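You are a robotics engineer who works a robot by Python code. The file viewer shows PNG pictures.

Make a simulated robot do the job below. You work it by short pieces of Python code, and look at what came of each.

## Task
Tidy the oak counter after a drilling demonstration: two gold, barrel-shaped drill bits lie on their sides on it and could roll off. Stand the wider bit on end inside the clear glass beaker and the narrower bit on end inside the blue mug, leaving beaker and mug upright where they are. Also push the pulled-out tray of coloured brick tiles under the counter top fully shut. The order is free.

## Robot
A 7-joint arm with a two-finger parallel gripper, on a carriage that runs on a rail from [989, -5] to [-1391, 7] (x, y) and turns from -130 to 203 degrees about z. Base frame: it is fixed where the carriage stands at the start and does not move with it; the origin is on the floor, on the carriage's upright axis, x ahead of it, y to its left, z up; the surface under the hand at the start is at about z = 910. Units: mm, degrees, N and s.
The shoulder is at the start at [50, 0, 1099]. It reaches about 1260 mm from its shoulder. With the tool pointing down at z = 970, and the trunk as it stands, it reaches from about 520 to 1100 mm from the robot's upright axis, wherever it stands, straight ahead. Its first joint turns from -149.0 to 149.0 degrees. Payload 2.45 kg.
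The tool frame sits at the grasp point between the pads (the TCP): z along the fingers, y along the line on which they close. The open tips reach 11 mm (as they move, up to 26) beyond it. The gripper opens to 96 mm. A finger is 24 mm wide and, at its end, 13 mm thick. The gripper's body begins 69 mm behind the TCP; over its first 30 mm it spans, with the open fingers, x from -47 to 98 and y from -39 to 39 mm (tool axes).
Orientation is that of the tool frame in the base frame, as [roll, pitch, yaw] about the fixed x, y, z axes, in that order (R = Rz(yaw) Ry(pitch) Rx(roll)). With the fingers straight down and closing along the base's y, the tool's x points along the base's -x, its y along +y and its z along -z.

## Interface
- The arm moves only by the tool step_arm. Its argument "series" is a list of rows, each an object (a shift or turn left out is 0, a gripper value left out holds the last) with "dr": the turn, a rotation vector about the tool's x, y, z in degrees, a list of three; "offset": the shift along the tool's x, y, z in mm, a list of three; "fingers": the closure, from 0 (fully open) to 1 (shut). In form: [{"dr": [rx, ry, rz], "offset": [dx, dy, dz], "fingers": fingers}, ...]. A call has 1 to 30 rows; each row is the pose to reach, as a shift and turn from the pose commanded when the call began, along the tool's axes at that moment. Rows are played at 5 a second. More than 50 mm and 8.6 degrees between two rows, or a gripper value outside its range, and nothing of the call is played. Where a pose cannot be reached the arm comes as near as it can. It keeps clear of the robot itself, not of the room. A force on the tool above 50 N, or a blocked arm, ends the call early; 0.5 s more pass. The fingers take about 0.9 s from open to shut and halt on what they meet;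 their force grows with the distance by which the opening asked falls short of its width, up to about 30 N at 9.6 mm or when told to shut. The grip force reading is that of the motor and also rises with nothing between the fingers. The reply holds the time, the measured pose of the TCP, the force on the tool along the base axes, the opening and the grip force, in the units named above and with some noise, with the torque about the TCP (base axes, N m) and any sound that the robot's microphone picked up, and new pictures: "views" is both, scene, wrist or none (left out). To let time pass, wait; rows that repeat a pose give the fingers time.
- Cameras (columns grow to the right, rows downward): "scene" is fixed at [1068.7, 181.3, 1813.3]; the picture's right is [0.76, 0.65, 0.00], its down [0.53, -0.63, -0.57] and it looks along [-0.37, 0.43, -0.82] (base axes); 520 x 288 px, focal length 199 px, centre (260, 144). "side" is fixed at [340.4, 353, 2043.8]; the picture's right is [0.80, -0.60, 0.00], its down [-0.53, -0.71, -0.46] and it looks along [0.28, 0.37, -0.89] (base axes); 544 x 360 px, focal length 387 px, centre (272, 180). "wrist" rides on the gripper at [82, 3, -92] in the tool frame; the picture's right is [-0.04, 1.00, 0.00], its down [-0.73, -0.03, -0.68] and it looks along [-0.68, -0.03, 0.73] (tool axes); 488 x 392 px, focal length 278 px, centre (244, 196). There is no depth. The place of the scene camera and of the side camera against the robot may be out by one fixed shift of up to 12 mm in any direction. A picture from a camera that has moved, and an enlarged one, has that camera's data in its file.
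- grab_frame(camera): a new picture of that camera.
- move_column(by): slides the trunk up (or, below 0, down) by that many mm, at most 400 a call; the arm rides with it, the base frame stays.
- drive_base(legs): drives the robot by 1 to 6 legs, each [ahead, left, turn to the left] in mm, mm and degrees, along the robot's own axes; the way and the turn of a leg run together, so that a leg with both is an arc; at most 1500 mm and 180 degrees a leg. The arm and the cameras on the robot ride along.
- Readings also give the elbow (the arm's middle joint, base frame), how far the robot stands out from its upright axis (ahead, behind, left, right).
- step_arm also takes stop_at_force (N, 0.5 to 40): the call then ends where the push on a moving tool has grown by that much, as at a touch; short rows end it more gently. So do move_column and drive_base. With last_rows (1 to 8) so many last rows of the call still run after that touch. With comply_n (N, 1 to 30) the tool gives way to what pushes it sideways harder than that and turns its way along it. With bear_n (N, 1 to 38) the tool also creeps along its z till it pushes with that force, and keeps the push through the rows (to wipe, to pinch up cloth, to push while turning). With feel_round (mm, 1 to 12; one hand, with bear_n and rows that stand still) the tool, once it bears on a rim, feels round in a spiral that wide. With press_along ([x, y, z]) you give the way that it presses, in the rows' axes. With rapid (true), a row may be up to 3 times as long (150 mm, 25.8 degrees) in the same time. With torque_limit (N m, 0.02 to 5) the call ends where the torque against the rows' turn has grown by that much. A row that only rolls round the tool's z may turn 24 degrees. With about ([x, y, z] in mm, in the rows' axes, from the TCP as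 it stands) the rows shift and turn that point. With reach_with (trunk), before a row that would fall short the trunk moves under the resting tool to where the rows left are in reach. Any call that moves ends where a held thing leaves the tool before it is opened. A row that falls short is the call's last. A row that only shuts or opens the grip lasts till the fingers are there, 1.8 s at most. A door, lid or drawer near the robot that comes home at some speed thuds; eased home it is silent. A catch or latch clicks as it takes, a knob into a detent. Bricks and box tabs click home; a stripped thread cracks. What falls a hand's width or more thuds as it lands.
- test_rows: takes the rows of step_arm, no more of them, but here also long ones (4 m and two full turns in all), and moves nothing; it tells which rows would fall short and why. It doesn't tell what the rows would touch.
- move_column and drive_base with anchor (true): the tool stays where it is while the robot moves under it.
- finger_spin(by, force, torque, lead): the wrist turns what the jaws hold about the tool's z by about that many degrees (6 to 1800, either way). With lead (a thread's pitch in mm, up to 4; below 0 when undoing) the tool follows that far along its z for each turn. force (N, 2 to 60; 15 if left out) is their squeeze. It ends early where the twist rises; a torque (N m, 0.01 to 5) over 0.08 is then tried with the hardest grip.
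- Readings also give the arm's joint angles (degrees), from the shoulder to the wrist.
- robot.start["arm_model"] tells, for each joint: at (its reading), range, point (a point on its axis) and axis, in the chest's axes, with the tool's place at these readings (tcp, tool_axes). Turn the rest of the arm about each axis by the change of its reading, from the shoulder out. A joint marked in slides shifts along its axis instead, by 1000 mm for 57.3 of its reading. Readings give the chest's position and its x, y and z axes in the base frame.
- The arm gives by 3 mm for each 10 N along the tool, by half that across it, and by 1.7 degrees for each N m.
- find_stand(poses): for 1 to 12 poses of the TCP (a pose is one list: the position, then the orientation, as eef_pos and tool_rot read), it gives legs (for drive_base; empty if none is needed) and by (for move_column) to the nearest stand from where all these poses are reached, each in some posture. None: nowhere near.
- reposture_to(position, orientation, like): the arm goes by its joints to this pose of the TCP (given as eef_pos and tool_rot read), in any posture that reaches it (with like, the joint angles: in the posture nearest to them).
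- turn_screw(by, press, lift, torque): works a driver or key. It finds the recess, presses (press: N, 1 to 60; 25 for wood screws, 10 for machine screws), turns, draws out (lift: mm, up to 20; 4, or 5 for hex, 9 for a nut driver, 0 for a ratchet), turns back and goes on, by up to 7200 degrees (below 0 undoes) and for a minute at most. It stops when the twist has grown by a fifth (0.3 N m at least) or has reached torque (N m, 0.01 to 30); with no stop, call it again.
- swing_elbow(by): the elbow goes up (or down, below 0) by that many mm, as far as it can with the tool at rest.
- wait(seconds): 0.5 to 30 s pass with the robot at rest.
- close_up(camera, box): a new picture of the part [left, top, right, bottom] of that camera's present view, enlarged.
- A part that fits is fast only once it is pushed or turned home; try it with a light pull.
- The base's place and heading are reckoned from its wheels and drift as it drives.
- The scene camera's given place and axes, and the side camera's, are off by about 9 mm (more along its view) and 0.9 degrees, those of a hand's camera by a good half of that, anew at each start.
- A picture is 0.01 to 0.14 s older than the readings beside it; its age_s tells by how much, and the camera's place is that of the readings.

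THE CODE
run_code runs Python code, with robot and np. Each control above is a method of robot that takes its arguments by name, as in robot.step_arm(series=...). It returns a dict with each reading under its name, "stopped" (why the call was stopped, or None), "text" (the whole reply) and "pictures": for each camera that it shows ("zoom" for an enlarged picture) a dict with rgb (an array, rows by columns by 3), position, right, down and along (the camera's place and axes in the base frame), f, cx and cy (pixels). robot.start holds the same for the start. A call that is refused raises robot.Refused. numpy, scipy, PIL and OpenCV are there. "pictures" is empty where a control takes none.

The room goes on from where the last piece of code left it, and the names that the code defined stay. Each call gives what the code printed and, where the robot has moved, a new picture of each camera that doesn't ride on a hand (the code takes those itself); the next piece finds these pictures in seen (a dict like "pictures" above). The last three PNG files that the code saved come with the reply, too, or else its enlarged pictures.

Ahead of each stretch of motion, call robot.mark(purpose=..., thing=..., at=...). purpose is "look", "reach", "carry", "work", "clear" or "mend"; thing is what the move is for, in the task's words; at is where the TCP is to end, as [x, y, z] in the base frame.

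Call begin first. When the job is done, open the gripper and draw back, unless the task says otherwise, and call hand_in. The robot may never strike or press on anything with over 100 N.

Request:
begin()

```text
The code runs in /workdir/runs/start0.
time: 0.0
eef_pos: [32.1, 716.1, 1001.0]
tool_rot: [179.9, -0.1, 180.0]
wrist_force: [-0.3, -0.4, -0.1]
ft_torque: [-0.01, -0.01, 0.01]
gripper_width: 96.1
grip_force: 0.0
joint angles: [-91.5, 99.3, 6.9, 8.3, 0.0, -99.3, 91.5]
elbow: [33.1, 618.1, 1197.8]
trunk travel left (down, up): [-604.0, 106.0]
robot x, y, heading: [1.8, 2.4, 0.1]
stands out: [1200.0, 1601.0, 785.0, 219.0]
chest position: [0.4, -1.3, 1099.0]
chest axes: [[1.0, 0.0, 0.0], [0.0, 1.0, 0.0], [0.0, 0.0, 1.0]]
at 0 s; pictures: scene, side
```

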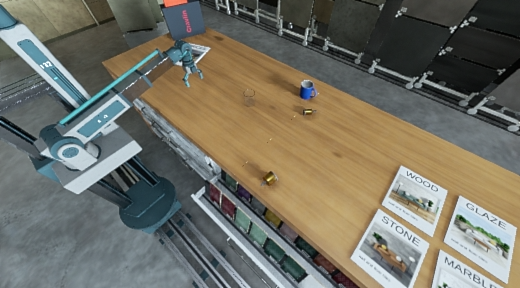

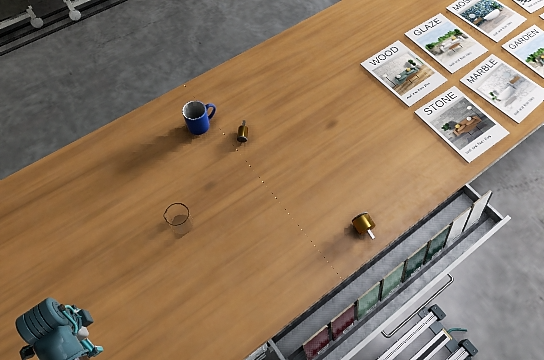

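```python
from PIL import Image
print(robot.start.keys())
print(robot.start['arm_model'])
for k,v in robot.start['pictures'].items():
    print(k,{a:b for a,b in v.items() if a!='rgb'})
def save(p,name,s=1):
    im=Image.fromarray(np.asarray(p['rgb']).astype('uint8'))
    if s!=1: im=im.resize((int(im.width*s),int(im.height*s)),Image.LANCZOS)
    im.save(name)
def cu(cam,box):
    r=robot.close_up(camera=cam,box=box)
    return r['pictures']['zoom']
z1=cu('side',[330,195,400,255]); z2=cu('side',[170,90,270,160]); z3=cu('side',[145,190,215,250])
print({a:b for a,b in z1.items() if a!='rgb'},z1['rgb'].shape)
save(z1,'a.png');save(z2,'b.png');save(z3,'c.png')
```

```text
dict_keys(['stopped', 'text', 'time', 'eef_pos', 'tool_rot', 'wrist_force', 'ft_torque', 'gripper_width', 'grip_force', 'joint angles', 'elbow', 'trunk travel left (down, up)', 'robot x, y, heading', 'stands out', 'chest position', 'chest axes', 'pictures', 'arm_model'])
{'at': [-91.46, 99.33, 6.92, 8.29, 0.0, -99.33, 91.47], 'range': [[-147.0, 147.0], [38.0, 138.0], [0.0, 17.0], [0.0, 17.0], [-164.0, 164.0], [-115.0, 115.0], [-172.0, 172.0]], 'point': [[50.0, 0.0, -130.0], [50.0, 0.0, 0.0], [38.4, 454.5, 74.7], [34.2, 616.9, 101.4], [34.2, 616.9, 101.4], [31.7, 715.6, 117.6], [31.7, 715.6, 52.6]], 'axis': [[0.0, 0.0, -1.0], [0.9997, 0.0256, 0.0], [-0.0252, 0.9865, 0.1621], [-0.0252, 0.9865, 0.1621], [-0.0252, 0.9865, 0.1621], [0.9997, 0.0255, 0.0], [0.0001, 0.0, -1.0]], 'slides': [False, False, True, True, False, False, False], 'tcp': [31.7, 715.6, -99.0], 'tool_axes': [[-1.0, 0.0, -0.0001], [0.0, 1.0, 0.0], [0.0001, 0.0, -1.0]]}
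scene {'position': array([1068.7,  181.3, 1813.3]), 'right': array([0.7615, 0.6482, 0.    ]), 'down': array([ 0.5343, -0.6277, -0.5662]), 'along': array([-0.367 ,  0.4311, -0.8243]), 'f': 199.1, 'cx': 260.0, 'cy': 144.0, 'age_s': 0.091}
wrist {'position': array([ -49.6,  719.1, 1091.4]), 'right': array([4.170e-02, 9.991e-01, 1.000e-04]), 'down': array([ 0.732 , -0.0306,  0.6806]), 'along': array([ 0.68  , -0.0283, -0.7327]), 'f': 277.8, 'cx': 244.0, 'cy': 196.0, 'age_s': 0.042}
side {'position': array([ 340.4,  353. , 2043.8]), 'right': array([ 0.8, -0.6,  0. ]), 'down': array([-0.5321, -0.7095, -0.462 ]), 'along': array([ 0.2772,  0.3696, -0.8869]), 'f': 387.4, 'cx': 272.0, 'cy': 180.0, 'age_s': 0.087}
{'position': array([ 340.4,  353. , 2043.8]), 'right': array([ 0.8, -0.6,  0. ]), 'down': array([-0.5321, -0.7095, -0.462 ]), 'along': array([ 0.2772,  0.3696, -0.8869]), 'f': 2324.3, 'cx': -286.0, 'cy': -90.0, 'age_s': 0.087} (360, 544, 3)
at 0 s; pictures: a.png, b.png, c.png
```

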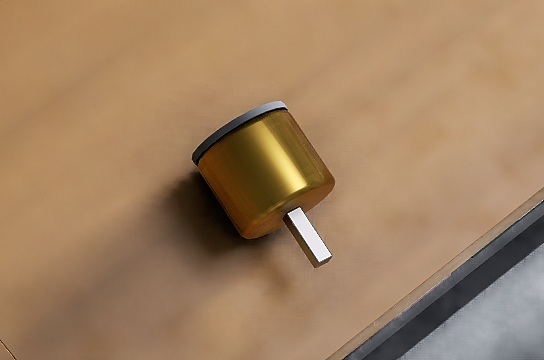

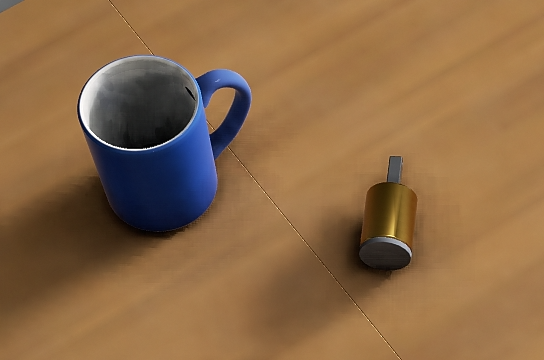

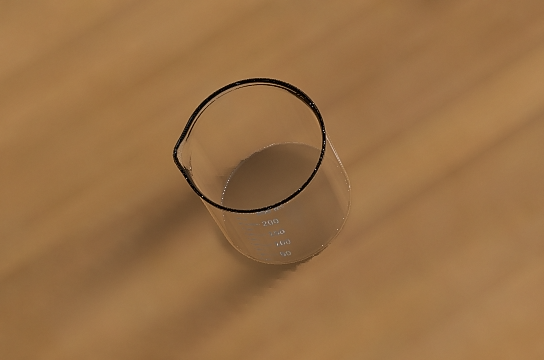

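```python
s1=cu('scene',[250,165,290,190]); s2=cu('scene',[285,75,335,120]); s3=cu('scene',[230,85,270,110])
for s in (s1,s2,s3,z2,z3): print(s['f'],s['cx'],s['cy'],s['rgb'].shape)
save(s1,'a.png',2);save(s2,'b.png',2);save(s3,'c.png',2)
```

```text
2293.4 144.8 -241.9 (288, 520, 3)
1274.1 -60.0 441.6 (288, 520, 3)
2293.4 375.2 679.7 (288, 520, 3)
1992.3 539.4 462.9 (360, 544, 3)
2324.3 824.0 -60.0 (360, 544, 3)
at 0 s; pictures: a.png, b.png, c.png
```

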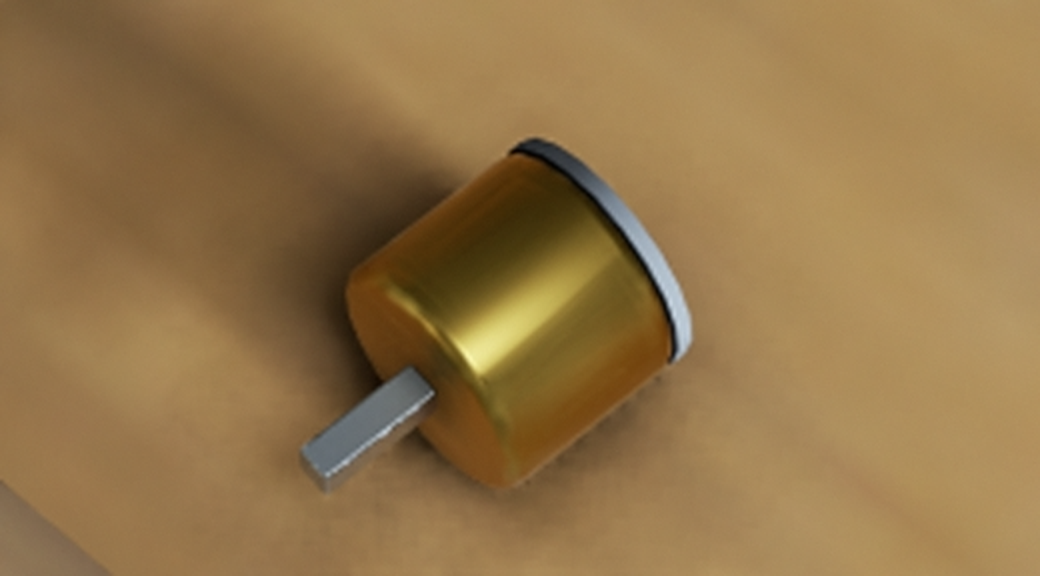

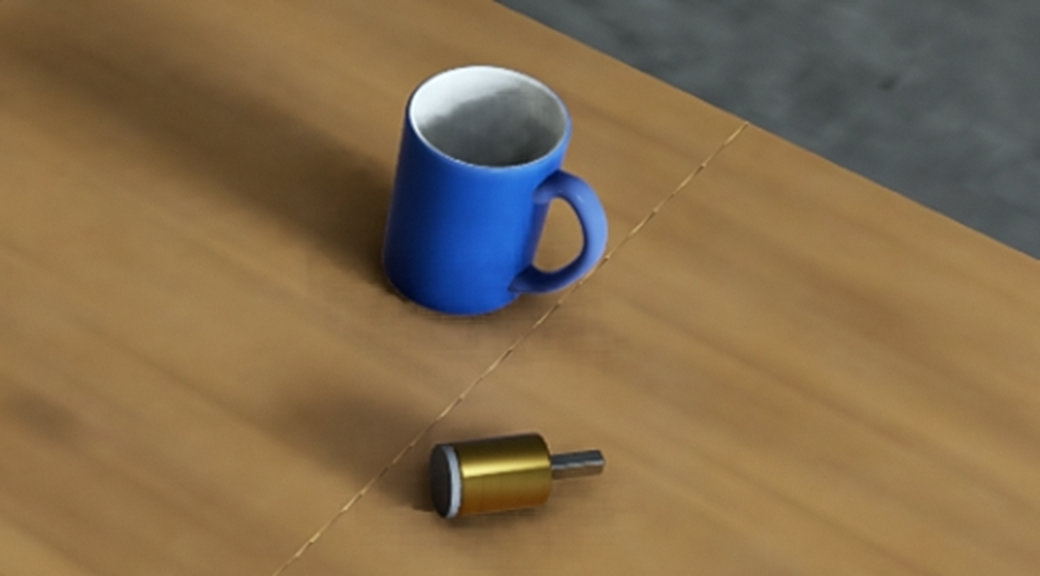

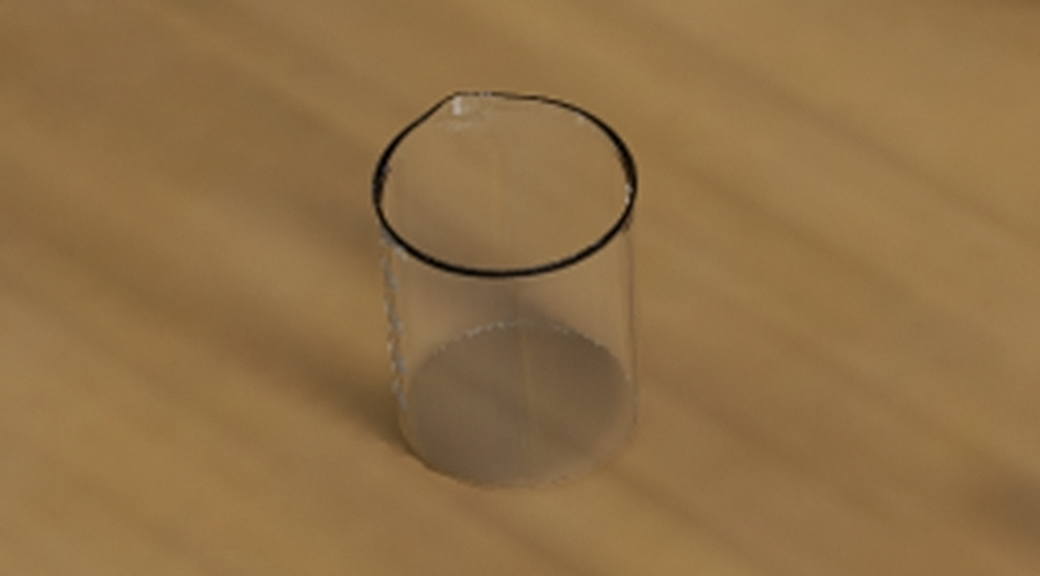

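```python
w0=robot.grab_frame(camera='wrist')['pictures']['wrist']
t1=cu('side',[260,170,544,360]); t2=cu('scene',[130,130,400,288])
save(w0,'a.png',2);save(t1,'b.png',2);save(t2,'c.png',2)
```

```text
at 0 s; pictures: a.png, b.png, c.png
```

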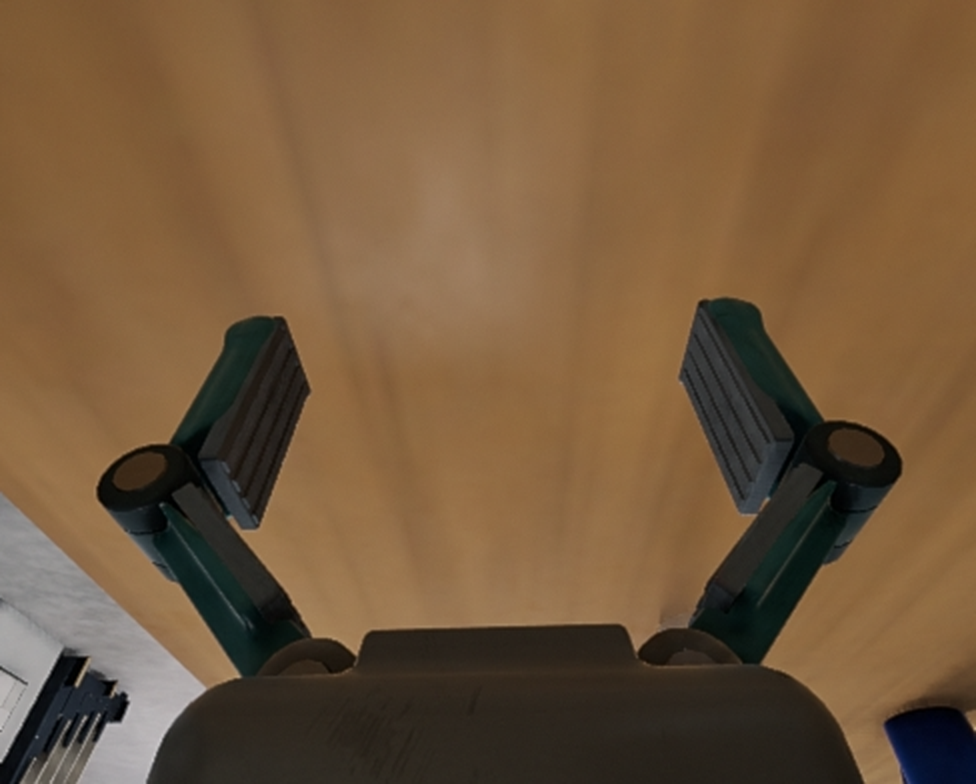

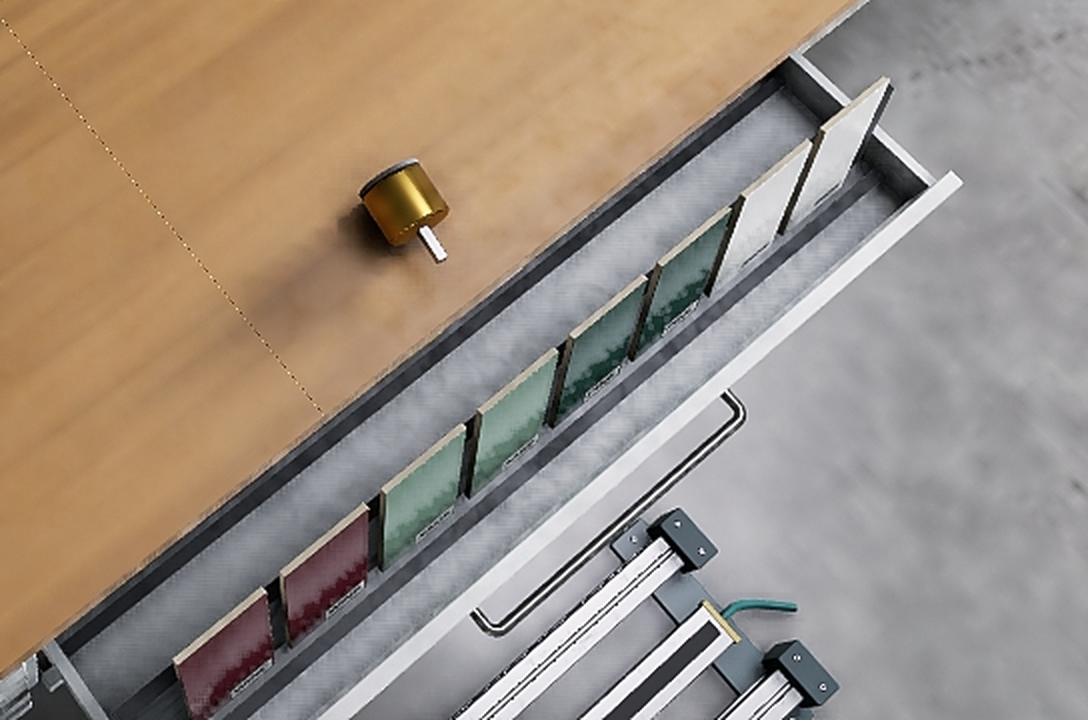

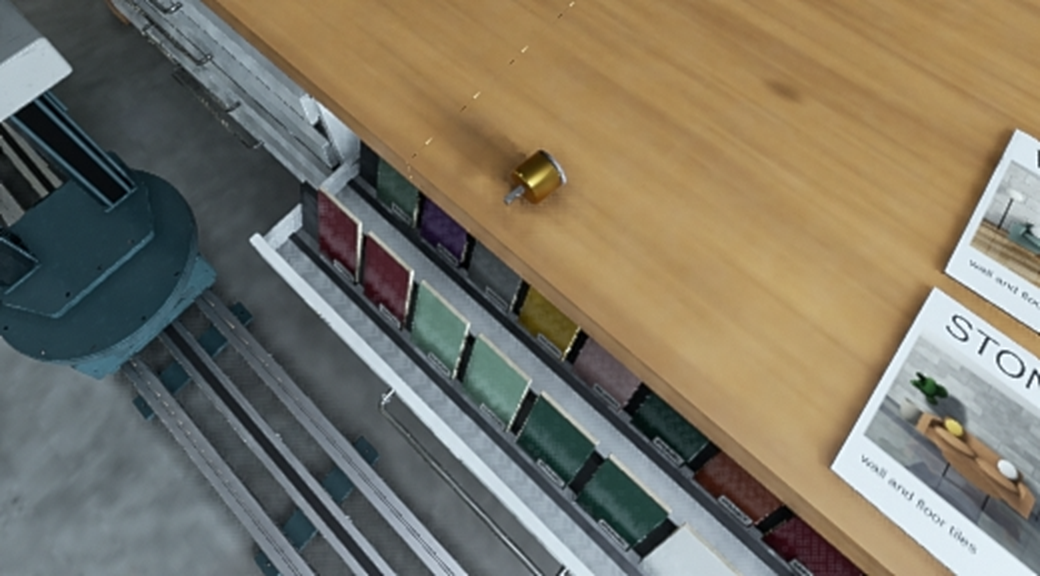

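```python
def ray(p,u,v):
    d=np.array(p['along'])+np.array(p['right'])*(u-p['cx'])/p['f']+np.array(p['down'])*(v-p['cy'])/p['f']
    return np.array(p['position'],float),d/np.linalg.norm(d)
def onz(p,u,v,z):
    o,d=ray(p,u,v); return o+d*(z-o[2])/d[2]
def tri(*obs):
    A=np.zeros((3,3));b=np.zeros(3);rs=[]
    for p,u,v in obs:
        o,d=ray(p,u,v);M=np.eye(3)-np.outer(d,d);A+=M;b+=M@o;rs.append((o,M))
    x=np.linalg.solve(A,b)
    return x.round(1),[round(float(np.linalg.norm(M@(x-o))),1) for o,M in rs]
def proj(p,X):
    X=np.asarray(X,float)-p['position']; z=X@p['along']
    return np.stack([p['cx']+p['f']*(X@p['right'])/z,p['cy']+p['f']*(X@p['down'])/z],-1)
print('wide shank end',tri((z1,323,262),(s1,314/2,467/2)))
print('wide shank root',tri((z1,292,214),(s1,423/2,387/2)))
print('narrow shank end',tri((z2,396,158),(s2,603/2,462/2)))
print('narrow face',tri((z2,385,255),(s2,441/2,481/2)))
print('mug rim',tri((z2,139,103),(s2,488/2,117/2)))
print('beaker rim',tri((z3,253,145),(s3,505/2,185/2)))
print('beaker bottom',tri((z3,285,204),(s3,518/2,405/2)))
print('seam far',tri((s2,746/2,124/2),(robot.start['pictures']['side'],183,83)))
print('seam near',tri((t1,325/2,415/2),(t2,398/2,178/2)))
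print('handle left',tri((t1,478/2,615/2),(t2,392/2,392/2)))
print('handle right',tri((t1,728/2,395/2),(t2,566/2,570/2)))
r1=cu('scene',[0,0,260,230]); r2=cu('scene',[150,30,230,100]); r3=cu('side',[0,280,120,360])
save(r1,'a.png',2);save(r2,'b.png',2);save(r3,'c.png',2)
```

```text
wide shank end (array([824.8, 477.2, 901.7]), [1.1, 1.1])
wide shank root (array([830.5, 506.1, 900.9]), [0.9, 0.9])
narrow shank end (array([ 766.2, 1090.4,  889.3]), [0.1, 0.1])
narrow face (array([ 712.5, 1026.7,  890.4]), [0.3, 0.3])
mug rim (array([ 623.8, 1177.6,  972.2]), [0.2, 0.2])
beaker rim (array([379.9, 886.5, 954. ]), [0.4, 0.4])
beaker bottom (array([379.3, 887.3, 870.8]), [0.4, 0.4])
seam far (array([ 683.9, 1392.7,  869.4]), [2.9, 2.9])
seam near (array([674.8, 431.7, 856.5]), [13.6, 13.6])
handle left (array([781.5, 230.5, 457. ]), [1.8, 1.8])
handle right (array([1161. ,  227.4,  445.2]), [2.1, 2.1])
at 0 s; pictures: a.png, b.png, c.png
```

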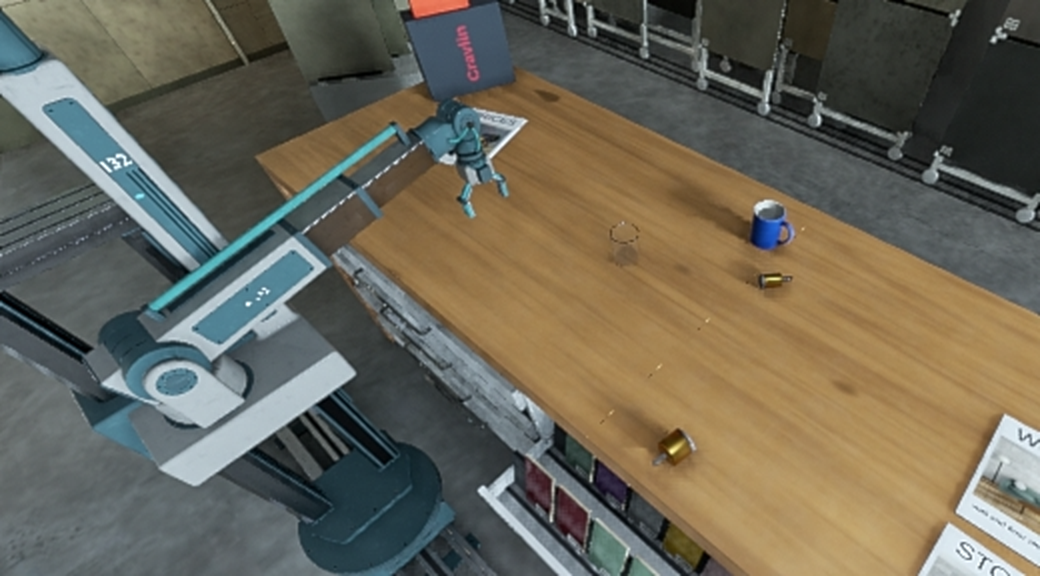

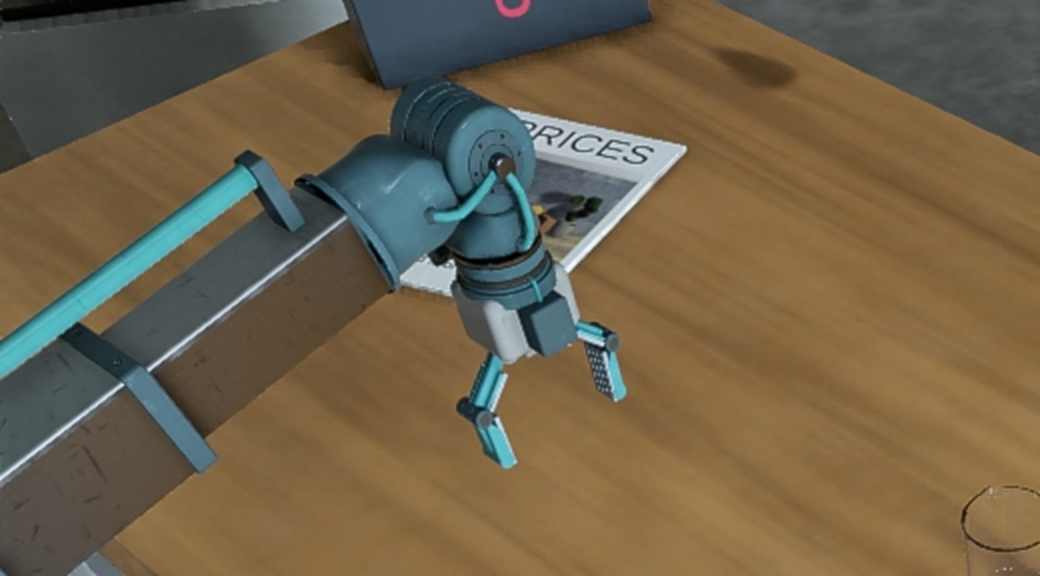

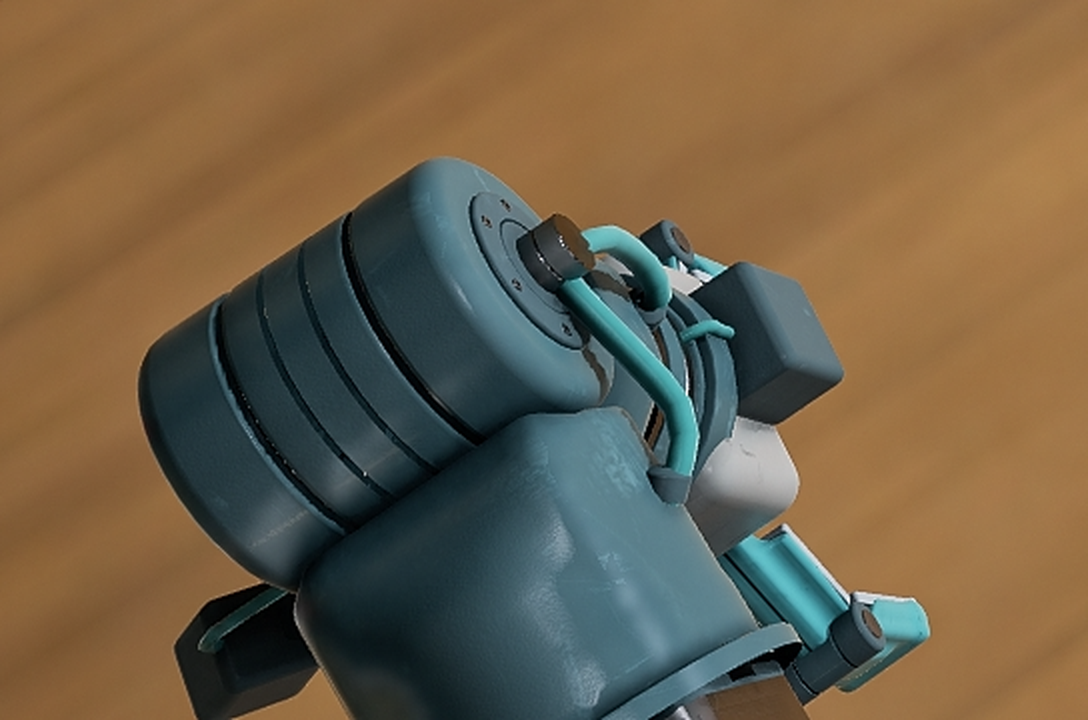

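```python
b1=cu('side',[350,10,544,170]); b2=cu('scene',[340,155,520,288]); f1=cu('scene',[176,60,212,90])
save(b1,'a.png',2);save(b2,'b.png',2);save(f1,'c.png',2)
```

```text
at 0 s; pictures: a.png, b.png, c.png
```

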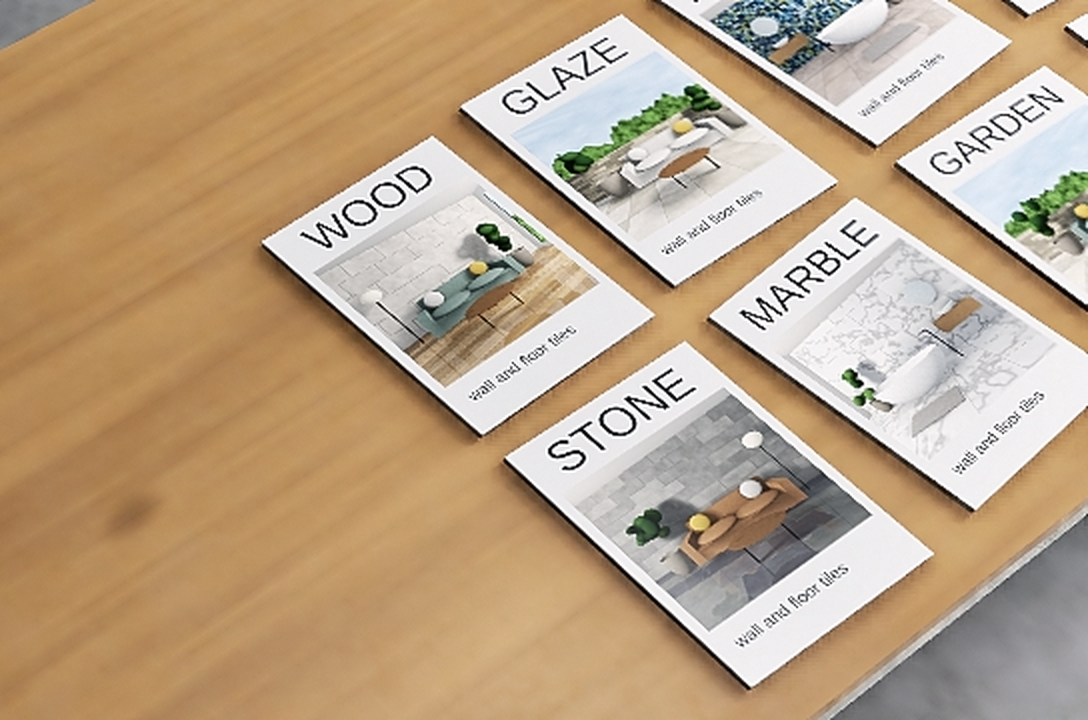

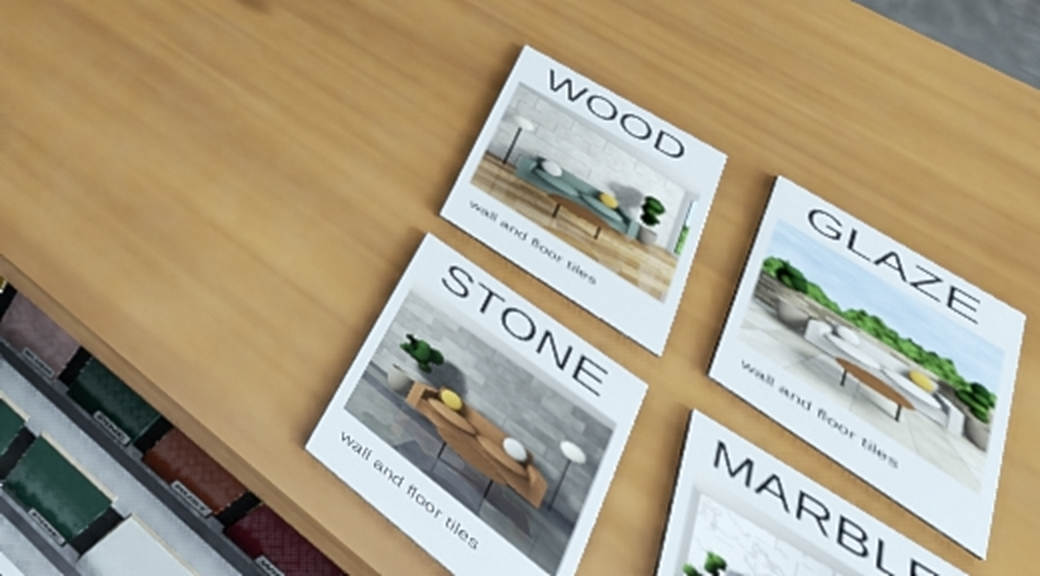

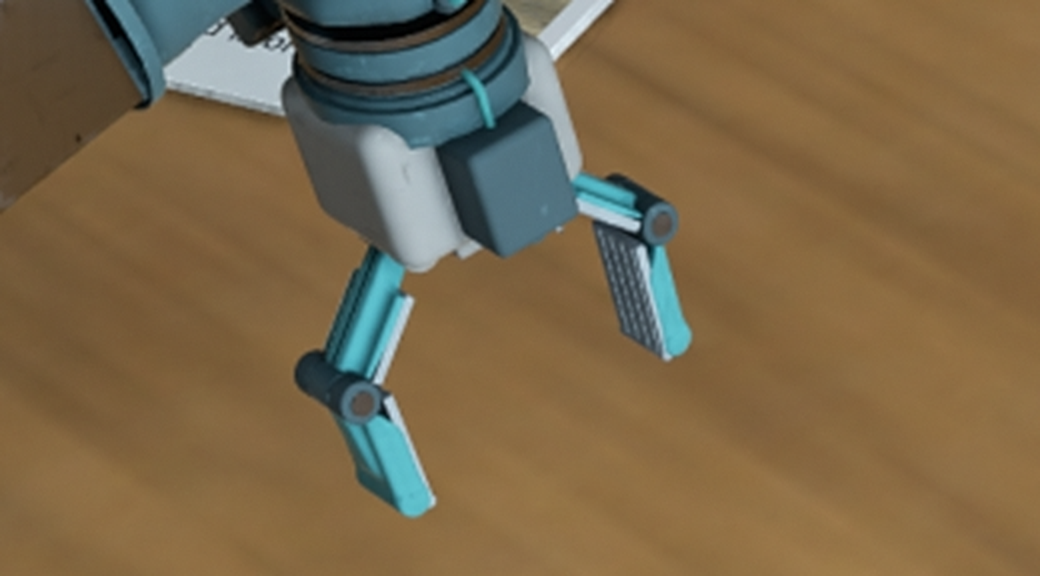

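```python
f2=cu('side',[50,300,140,360]); d1=cu('scene',[125,90,235,210]); d2=cu('side',[430,160,530,240])
save(f2,'a.png',2);save(d1,'b.png',2);save(d2,'c.png',2)
```

```text
at 0 s; pictures: a.png, b.png, c.png
```

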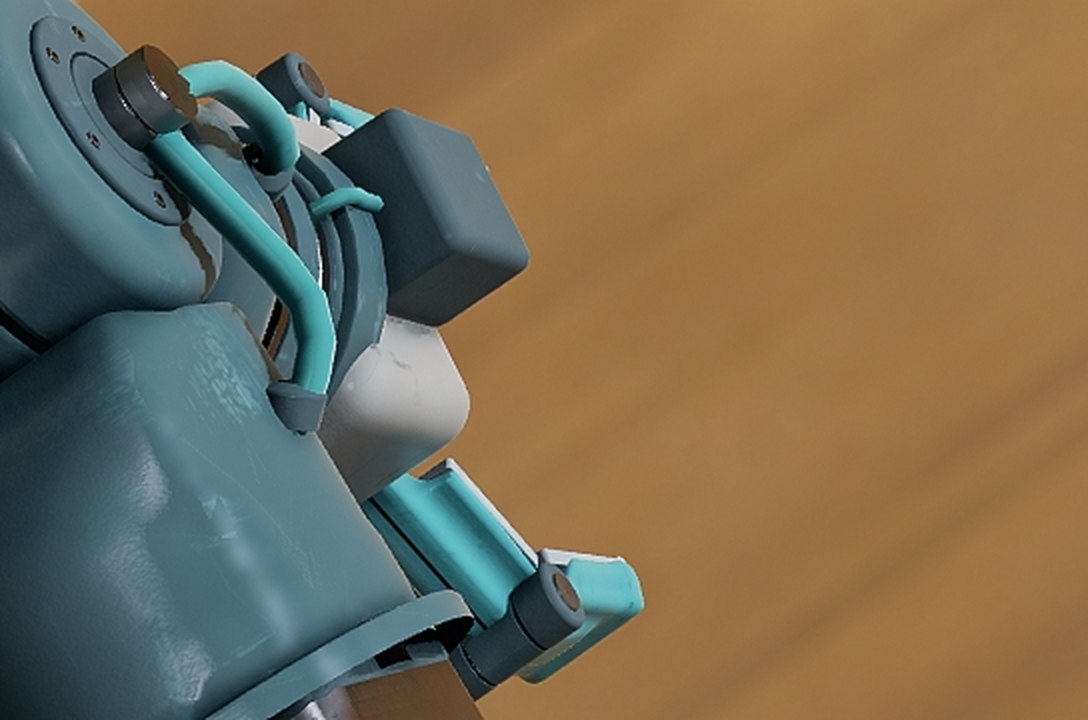

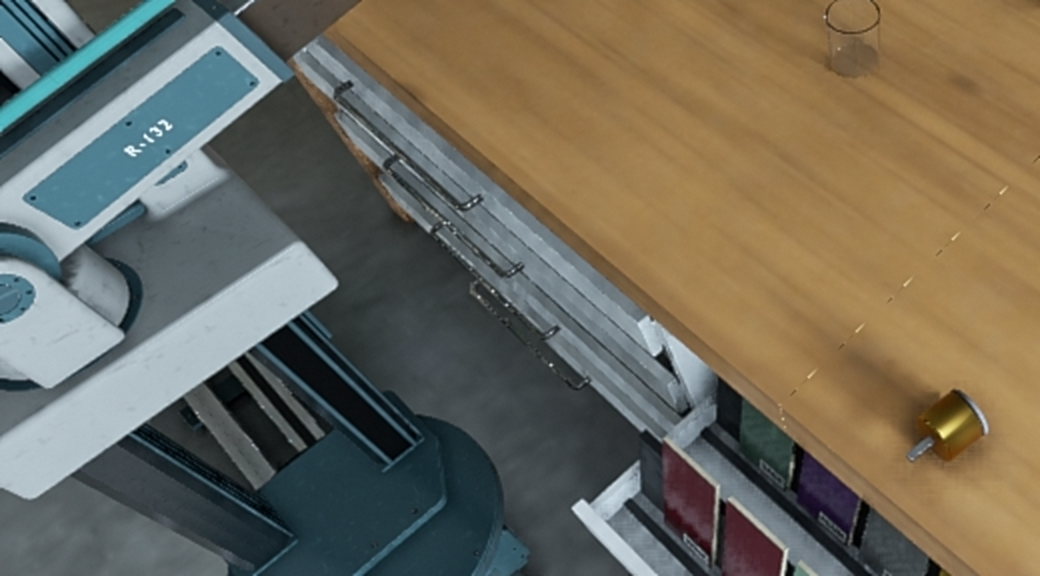

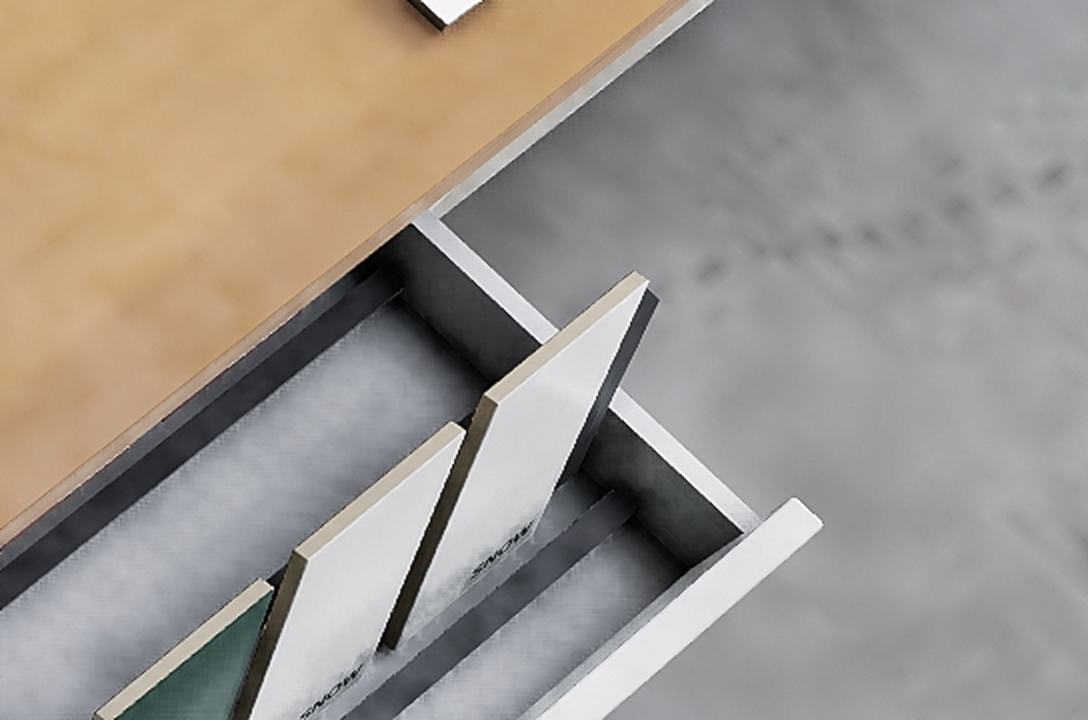

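```python
from scipy.spatial.transform import Rotation as Ro, Slerp
from scipy.optimize import least_squares
def Rof(rpy): return Ro.from_euler('xyz',rpy,degrees=True).as_matrix()
def camname(p):
    if np.linalg.norm(p['position']-[1068.7,181.3,1813.3])<40: return 'scene'
    if np.linalg.norm(p['position']-[340.4,353,2043.8])<40: return 'side'
    return 'wrist'
CAL={'scene':np.zeros(6),'side':np.zeros(6),'wrist':np.zeros(6)}
def cor(p,cal=None):
    c=(cal or CAL)[camname(p)]
    A=np.stack([p['right'],p['down'],p['along']],1)
    A2=A@Ro.from_rotvec(np.radians(c[3:6])).as_matrix()
    q=dict(p);q['position']=p['position']+A@c[:3];q['right'],q['down'],q['along']=A2.T
    return q
P0=np.array([31.9,715.8,1000.5]);R0=Rof([180,0,180])
# ties: name, obs list (2x pixel coords), zgroup
ties=[('wTL',[(b1,262,241),(b2,526,45)],'b'),('wTR',[(b1,433,136),(b2,727,155)],'b'),('wBL',[(b1,481,433),(b2,441,213)],'b'),('wBR',[(b1,654,315),(b2,660,353)],'b'),
('sTL',[(b1,503,458),(b2,428,233)],'b'),('sTR',[(b1,684,341),(b2,647,386)],'b'),('sBL',[(b1,750,686),(b2,306,446)],'b'),
('gTL',[(b1,459,109),(b2,779,176)],'b'),('gTR',[(b1,621,15),(b2,1025,315)],'b'),('gBL',[(b1,674,284),(b2,709,372)],'b'),('gBR',[(b1,837,182),(b2,985,556)],'b'),('mTL',[(b1,707,317),(b2,694,409)],'b'),
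('wend',[(z1,646,524),(s1,314,467)],None),('nend',[(z2,792,316),(s2,603,460)],None),('nface',[(z2,770,510),(s2,441,481)],None),
('mug',[(z2,278,206),(s2,488,117)],None),('brim',[(z3,506,290),(s3,505,185)],None),('bbot',[(z3,570,408),(s3,518,405)],'b0'),
('hl',[(t1,478,615),(t2,392,392)],'h'),('hr',[(t1,728,395),(t2,566,570)],'h'),
('tile1',[(t1,177,663),(t2,318,191)],'t'),('tile6',[(t1,733,210),(t2,669,517)],'t'),
]
# tool features: (pic,u,v,P,R,width,kind,sx,sy)
tf=[(f1,362,403,P0,R0,96,'k',-1,-1),(f1,660,224,P0,R0,96,'k',-1,1),(f2,566,592,P0,R0,96,'k',-1,-1),(f2,311,80,P0,R0,96,'k',-1,1),
(w0,141,472,P0,R0,96,'k',1,-1),(w0,856,447,P0,R0,96,'k',1,1),
(w0,285,318,P0,R0,96,'p',1,-1),(w0,310,390,P0,R0,96,'p',-1,-1),(w0,699,301,P0,R0,96,'p',1,1),(w0,680,377,P0,R0,96,'p',-1,1),
(f1,436,502,P0,R0,96,'p',-1,-1),(f1,666,360,P0,R0,96,'p',-1,1),(f1,620,331,P0,R0,96,'p',1,1),
(f2,169,82,P0,R0,96,'w',-1,0),(r2,506,166,P0,R0,96,'w',-1,0)]
def BA(ties,tf,ztab=910,sz=4,verbose=True):
    X0=np.array([tri(*[(p,u/2,v/2) for p,u,v in o])[0] for n,o,g in ties])
    x0=np.r_[np.zeros(18),15,58,-30,11,11,60,910,4,X0.ravel()]
    def res(x):
        cal={'scene':x[:6],'side':x[6:12],'wrist':x[12:18]};kx,ky,kz,px,pz,wx,zt,zb=x[18:26];X=x[26:].reshape(-1,3)
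        r=list(x[:18]/np.array([8,8,12,.6,.6,.6]*2+[3,3,4,.35,.35,.35]))+[(px-11)/1,(pz-11)/1,(zt-ztab)/sz,(zb-4)/1.5]
        G={}
        for (n,o,g),Xi in zip(ties,X):
            for p,u,v in o:
                r+=list((proj(cor(p,cal),Xi)-[u/2,v/2])/(0.5 if g=='b' else 1.2))
            if g=='b': r.append((Xi[2]-zt-zb)/0.7)
            elif g=='b0': r.append((Xi[2]-zt-2)/2)
            elif g: G.setdefault(g,[]).append(Xi[2])
        for g in G.values(): r+=list((np.array(g)-np.mean(g))/1.0)
        for p,u,v,P,R,w,k,sx,sy in tf:
            t={'k':[sx*kx,sy*ky,kz],'p':[sx*px,sy*w/2,pz],'w':[sx*wx,0,-216.6]}[k]
            r+=list((proj(cor(p,cal),P+R@t)-[u/2,v/2])/1.5)
        return np.array(r)
    s=least_squares(res,x0);x=s.x
    if verbose:
        np.set_printoptions(precision=2,suppress=True,linewidth=150)
        print('cost',s.cost,len(s.fun),len(x));print(x[:18].reshape(3,6));print(x[18:26])
        C=np.sqrt(np.diag(np.linalg.inv(s.jac.T@s.jac)))
        for (n,o,g),Xi,c in zip(ties,x[26:].reshape(-1,3),C[26:].reshape(-1,3)):print(n,Xi,c)
        print(s.fun.round(1))
    return {'scene':x[:6],'side':x[6:12],'wrist':x[12:18]},x
CAL,xx=BA(ties,tf)
```

```text
cost 19.044740507150284 157 92
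[[-3.23 -3.97  9.44  0.64 -0.7   0.02]
 [-4.38 -1.51 -3.08 -0.3   0.26 -0.17]
 [-0.97  1.17 -6.34  0.02  0.01  0.26]]
[ 11.9   61.2  -34.69  11.56  11.02  45.08 906.55   3.92]
wTL [1275.72 1022.47  910.6 ] [6.42 5.31 2.94]
wTR [1486.06 1023.75  910.64] [7.69 6.11 2.95]
wBL [1277.35  762.53  910.53] [6.24 4.84 2.94]
wBR [1486.32  763.41  910.74] [7.53 5.63 2.96]
sTL [1274.59  734.21  910.15] [6.22 4.8  2.94]
sTR [1485.45  727.77  910.29] [7.51 5.59 2.96]
sBL [1267.42  474.5   910.46] [6.16 4.83 2.94]
gTL [1532.54 1034.41  910.09] [8.   6.32 2.96]
gTR [1743.18 1030.08  910.53] [9.41 7.13 2.97]
gBL [1525.81  776.    910.8 ] [7.79 5.79 2.96]
gBR [1736.16  770.41  910.59] [9.24 6.59 2.97]
mTL [1522.88  734.44  910.11] [7.76 5.74 2.96]
wend [810.49 469.56 934.06] [3.73 3.25 2.7 ]
nend [ 749.84 1061.05  925.06] [3.7  3.73 3.04]
nface [ 698.53 1000.46  924.74] [3.38 3.35 2.94]
mug [ 612.24 1146.91 1003.39] [3.2  3.66 2.86]
brim [376.24 865.56 986.47] [1.76 1.77 1.91]
bbot [375.78 864.91 907.83] [1.8  1.81 2.11]
hl [765.15 228.66 516.54] [4.72 4.29 7.35]
hr [1126.32  227.45  516.55] [6.59 5.28 7.35]
tile1 [484.85 367.49 675.95] [3.21 3.15 6.17]
tile6 [1187.69  359.52  675.99] [6.62 5.1  6.16]
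[-0.4 -0.5  0.8  1.1 -1.2  0.  -0.5 -0.2 -0.3 -0.5  0.4 -0.3 -0.3  0.4 -1.6  0.1  0.   0.7  0.6  0.  -0.9 -0.1 -0.3  0.5  0.6  0.1  0.2 -0.5  0.3
  0.3  0.4  0.3 -0.1  0.5  0.5 -0.1  0.1 -0.8 -0.2 -0.2  1.   0.4  0.8 -0.  -0.1 -1.  -0.4  0.6  0.9  0.7 -1.1 -0.2  0.1  0.2  0.2 -0.1 -0.   1.1
 -1.  -0.9 -0.6 -0.5 -0.2  0.2  0.1  0.1  0.1 -1.   0.4  0.4  0.7  0.5 -0.5 -1.  -0.7  0.9  0.2  1.  -0.4 -0.3 -0.8 -0.5 -0.  -0.  -0.   0.   0.
  0.1  0.1 -0.1  0.1  0.4  0.4 -0.3  0.   0.1  0.1 -0.1 -0.  -0.2 -0.1  0.1  0.  -0.4 -0.4  0.1 -0.4 -0.2 -0.4 -0.7  0.4 -0.3 -0.6 -0.8  0.5  0.3
  0.6  1.1 -0.8  0.1  0.5  0.6 -0.3 -0.   0.  -0.   0.   0.   0.4  0.2  0.4 -0.  -0.1 -0.   0.3 -0.3 -0.2 -0.   0.6  0.  -0.3  0.3 -0.1  0.1 -0.
  0.  -0.1  0.5 -0.9 -0.8 -0.1  0.1  0.5 -0.1 -0.3 -0.5  0.3]
at 0 s; pictures: none, as the robot has not moved
```

```python
from PIL import ImageDraw
ZT=906.6
def circ(c,a,r,n=72):
    a=np.array(a,float);a/=np.linalg.norm(a);u=np.cross(a,[0.01,0.02,1] if abs(a[2])<.9 else [1,0,0]);u/=np.linalg.norm(u);v=np.cross(a,u)
    t=np.linspace(0,2*np.pi,n);return np.array(c)+r*(np.outer(np.cos(t),u)+np.outer(np.sin(t),v))
def over(p,curves,name=None,s=2,col=(0,255,0)):
    im=Image.fromarray(np.asarray(p['rgb']).astype('uint8'));im=im.resize((im.width*s,im.height*s),Image.LANCZOS);d=ImageDraw.Draw(im);q=cor(p)
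    for c in curves:
        uv=proj(q,np.atleast_2d(c))*s
        if len(uv)==1: u,v=uv[0];d.ellipse([u-3,v-3,u+3,v+3],outline=(255,0,0))
        else: d.line([tuple(x) for x in uv],fill=col,width=1)
    if name: im.save(name)
    return im
def bitc(end,a,ls,L,r):
    end=np.array(end);a=np.array(a,float);a/=np.linalg.norm(a)
    return [circ(end+a*ls,a,r-1),circ(end+a*L,a,r),circ(end+a*(L-5),a,r),np.array([end,end+a*ls])]
print('root',tri((cor(z1),292,214),(cor(s1),423/2,387/2)))
cw=bitc([810.5,469.6,934],[0.18,0.98,0],30,80,27.5)
cn=bitc([749.8,1061,925],[-51.3,-60.6,0],30,80,17.5)
cm=[circ([612.2,1146.9,1003.4],[0,0,1],41),circ([612.2,1146.9,1003.4],[0,0,1],37),circ([612.2,1146.9,ZT],[0,0,1],40)]
cb=[circ([376.2,865.6,986.5],[0,0,1],36),circ([376,865,ZT],[0,0,1],35)]
def stack(ims,name):
    W=max(i.width for i in ims);o=Image.new('RGB',(W,sum(i.height for i in ims)));y=0
    for i in ims:o.paste(i,(0,y));y+=i.height
    o.save(name)
stack([over(z1,cw),over(s1,cw)],'a.png');stack([over(z2,cn+cm),over(s2,cn+cm)],'b.png');stack([over(z3,cb),over(s3,cb)],'c.png')
print('edge',onz(cor(t1),325/2,413/2,ZT),onz(cor(t2),412/2,170/2,ZT))
def ony(p,u,v,y):
    o,d=ray(p,u,v); return o+d*(y-o[1])/d[1]
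print('front corners',ony(cor(d2),823/2,523/2,228),ony(cor(t2),250/2,240/2,228), ony(cor(d1),572/2,508/2,228))
for y in (420,440,460):
  print(y,[ony(cor(d1),u/2,v/2,y).round() for u,v in [(350,86),(480,198),(398,160),(521,267),(557,330),(587,381)]])
```

```text
root (array([815.9, 497.5, 933.3]), [0.1, 0.1])
edge [663.9  436.63 906.6 ] [675.84 430.2  906.6 ]
front corners [1529.26  228.    504.25] [540.83 228.   818.97] [536.61 228.   811.77]
420 [array([-247.,  420.,  799.]), array([ 83., 420., 798.]), array([-258.,  420.,  623.]), array([ 83., 420., 633.]), array([ 74., 420., 440.]), array([ 71., 420., 255.])]
440 [array([-359.,  440.,  713.]), array([ -1., 440., 712.]), array([-371.,  440.,  522.]), array([ -1., 440., 532.]), array([-10., 440., 323.]), array([-13., 440., 123.])]
460 [array([-470.,  460.,  627.]), array([-84., 460., 626.]), array([-483.,  460.,  421.]), array([-84., 460., 432.]), array([-94., 460., 206.]), array([-98., 460., -10.])]
at 0 s; pictures: a.png, b.png, c.png
```

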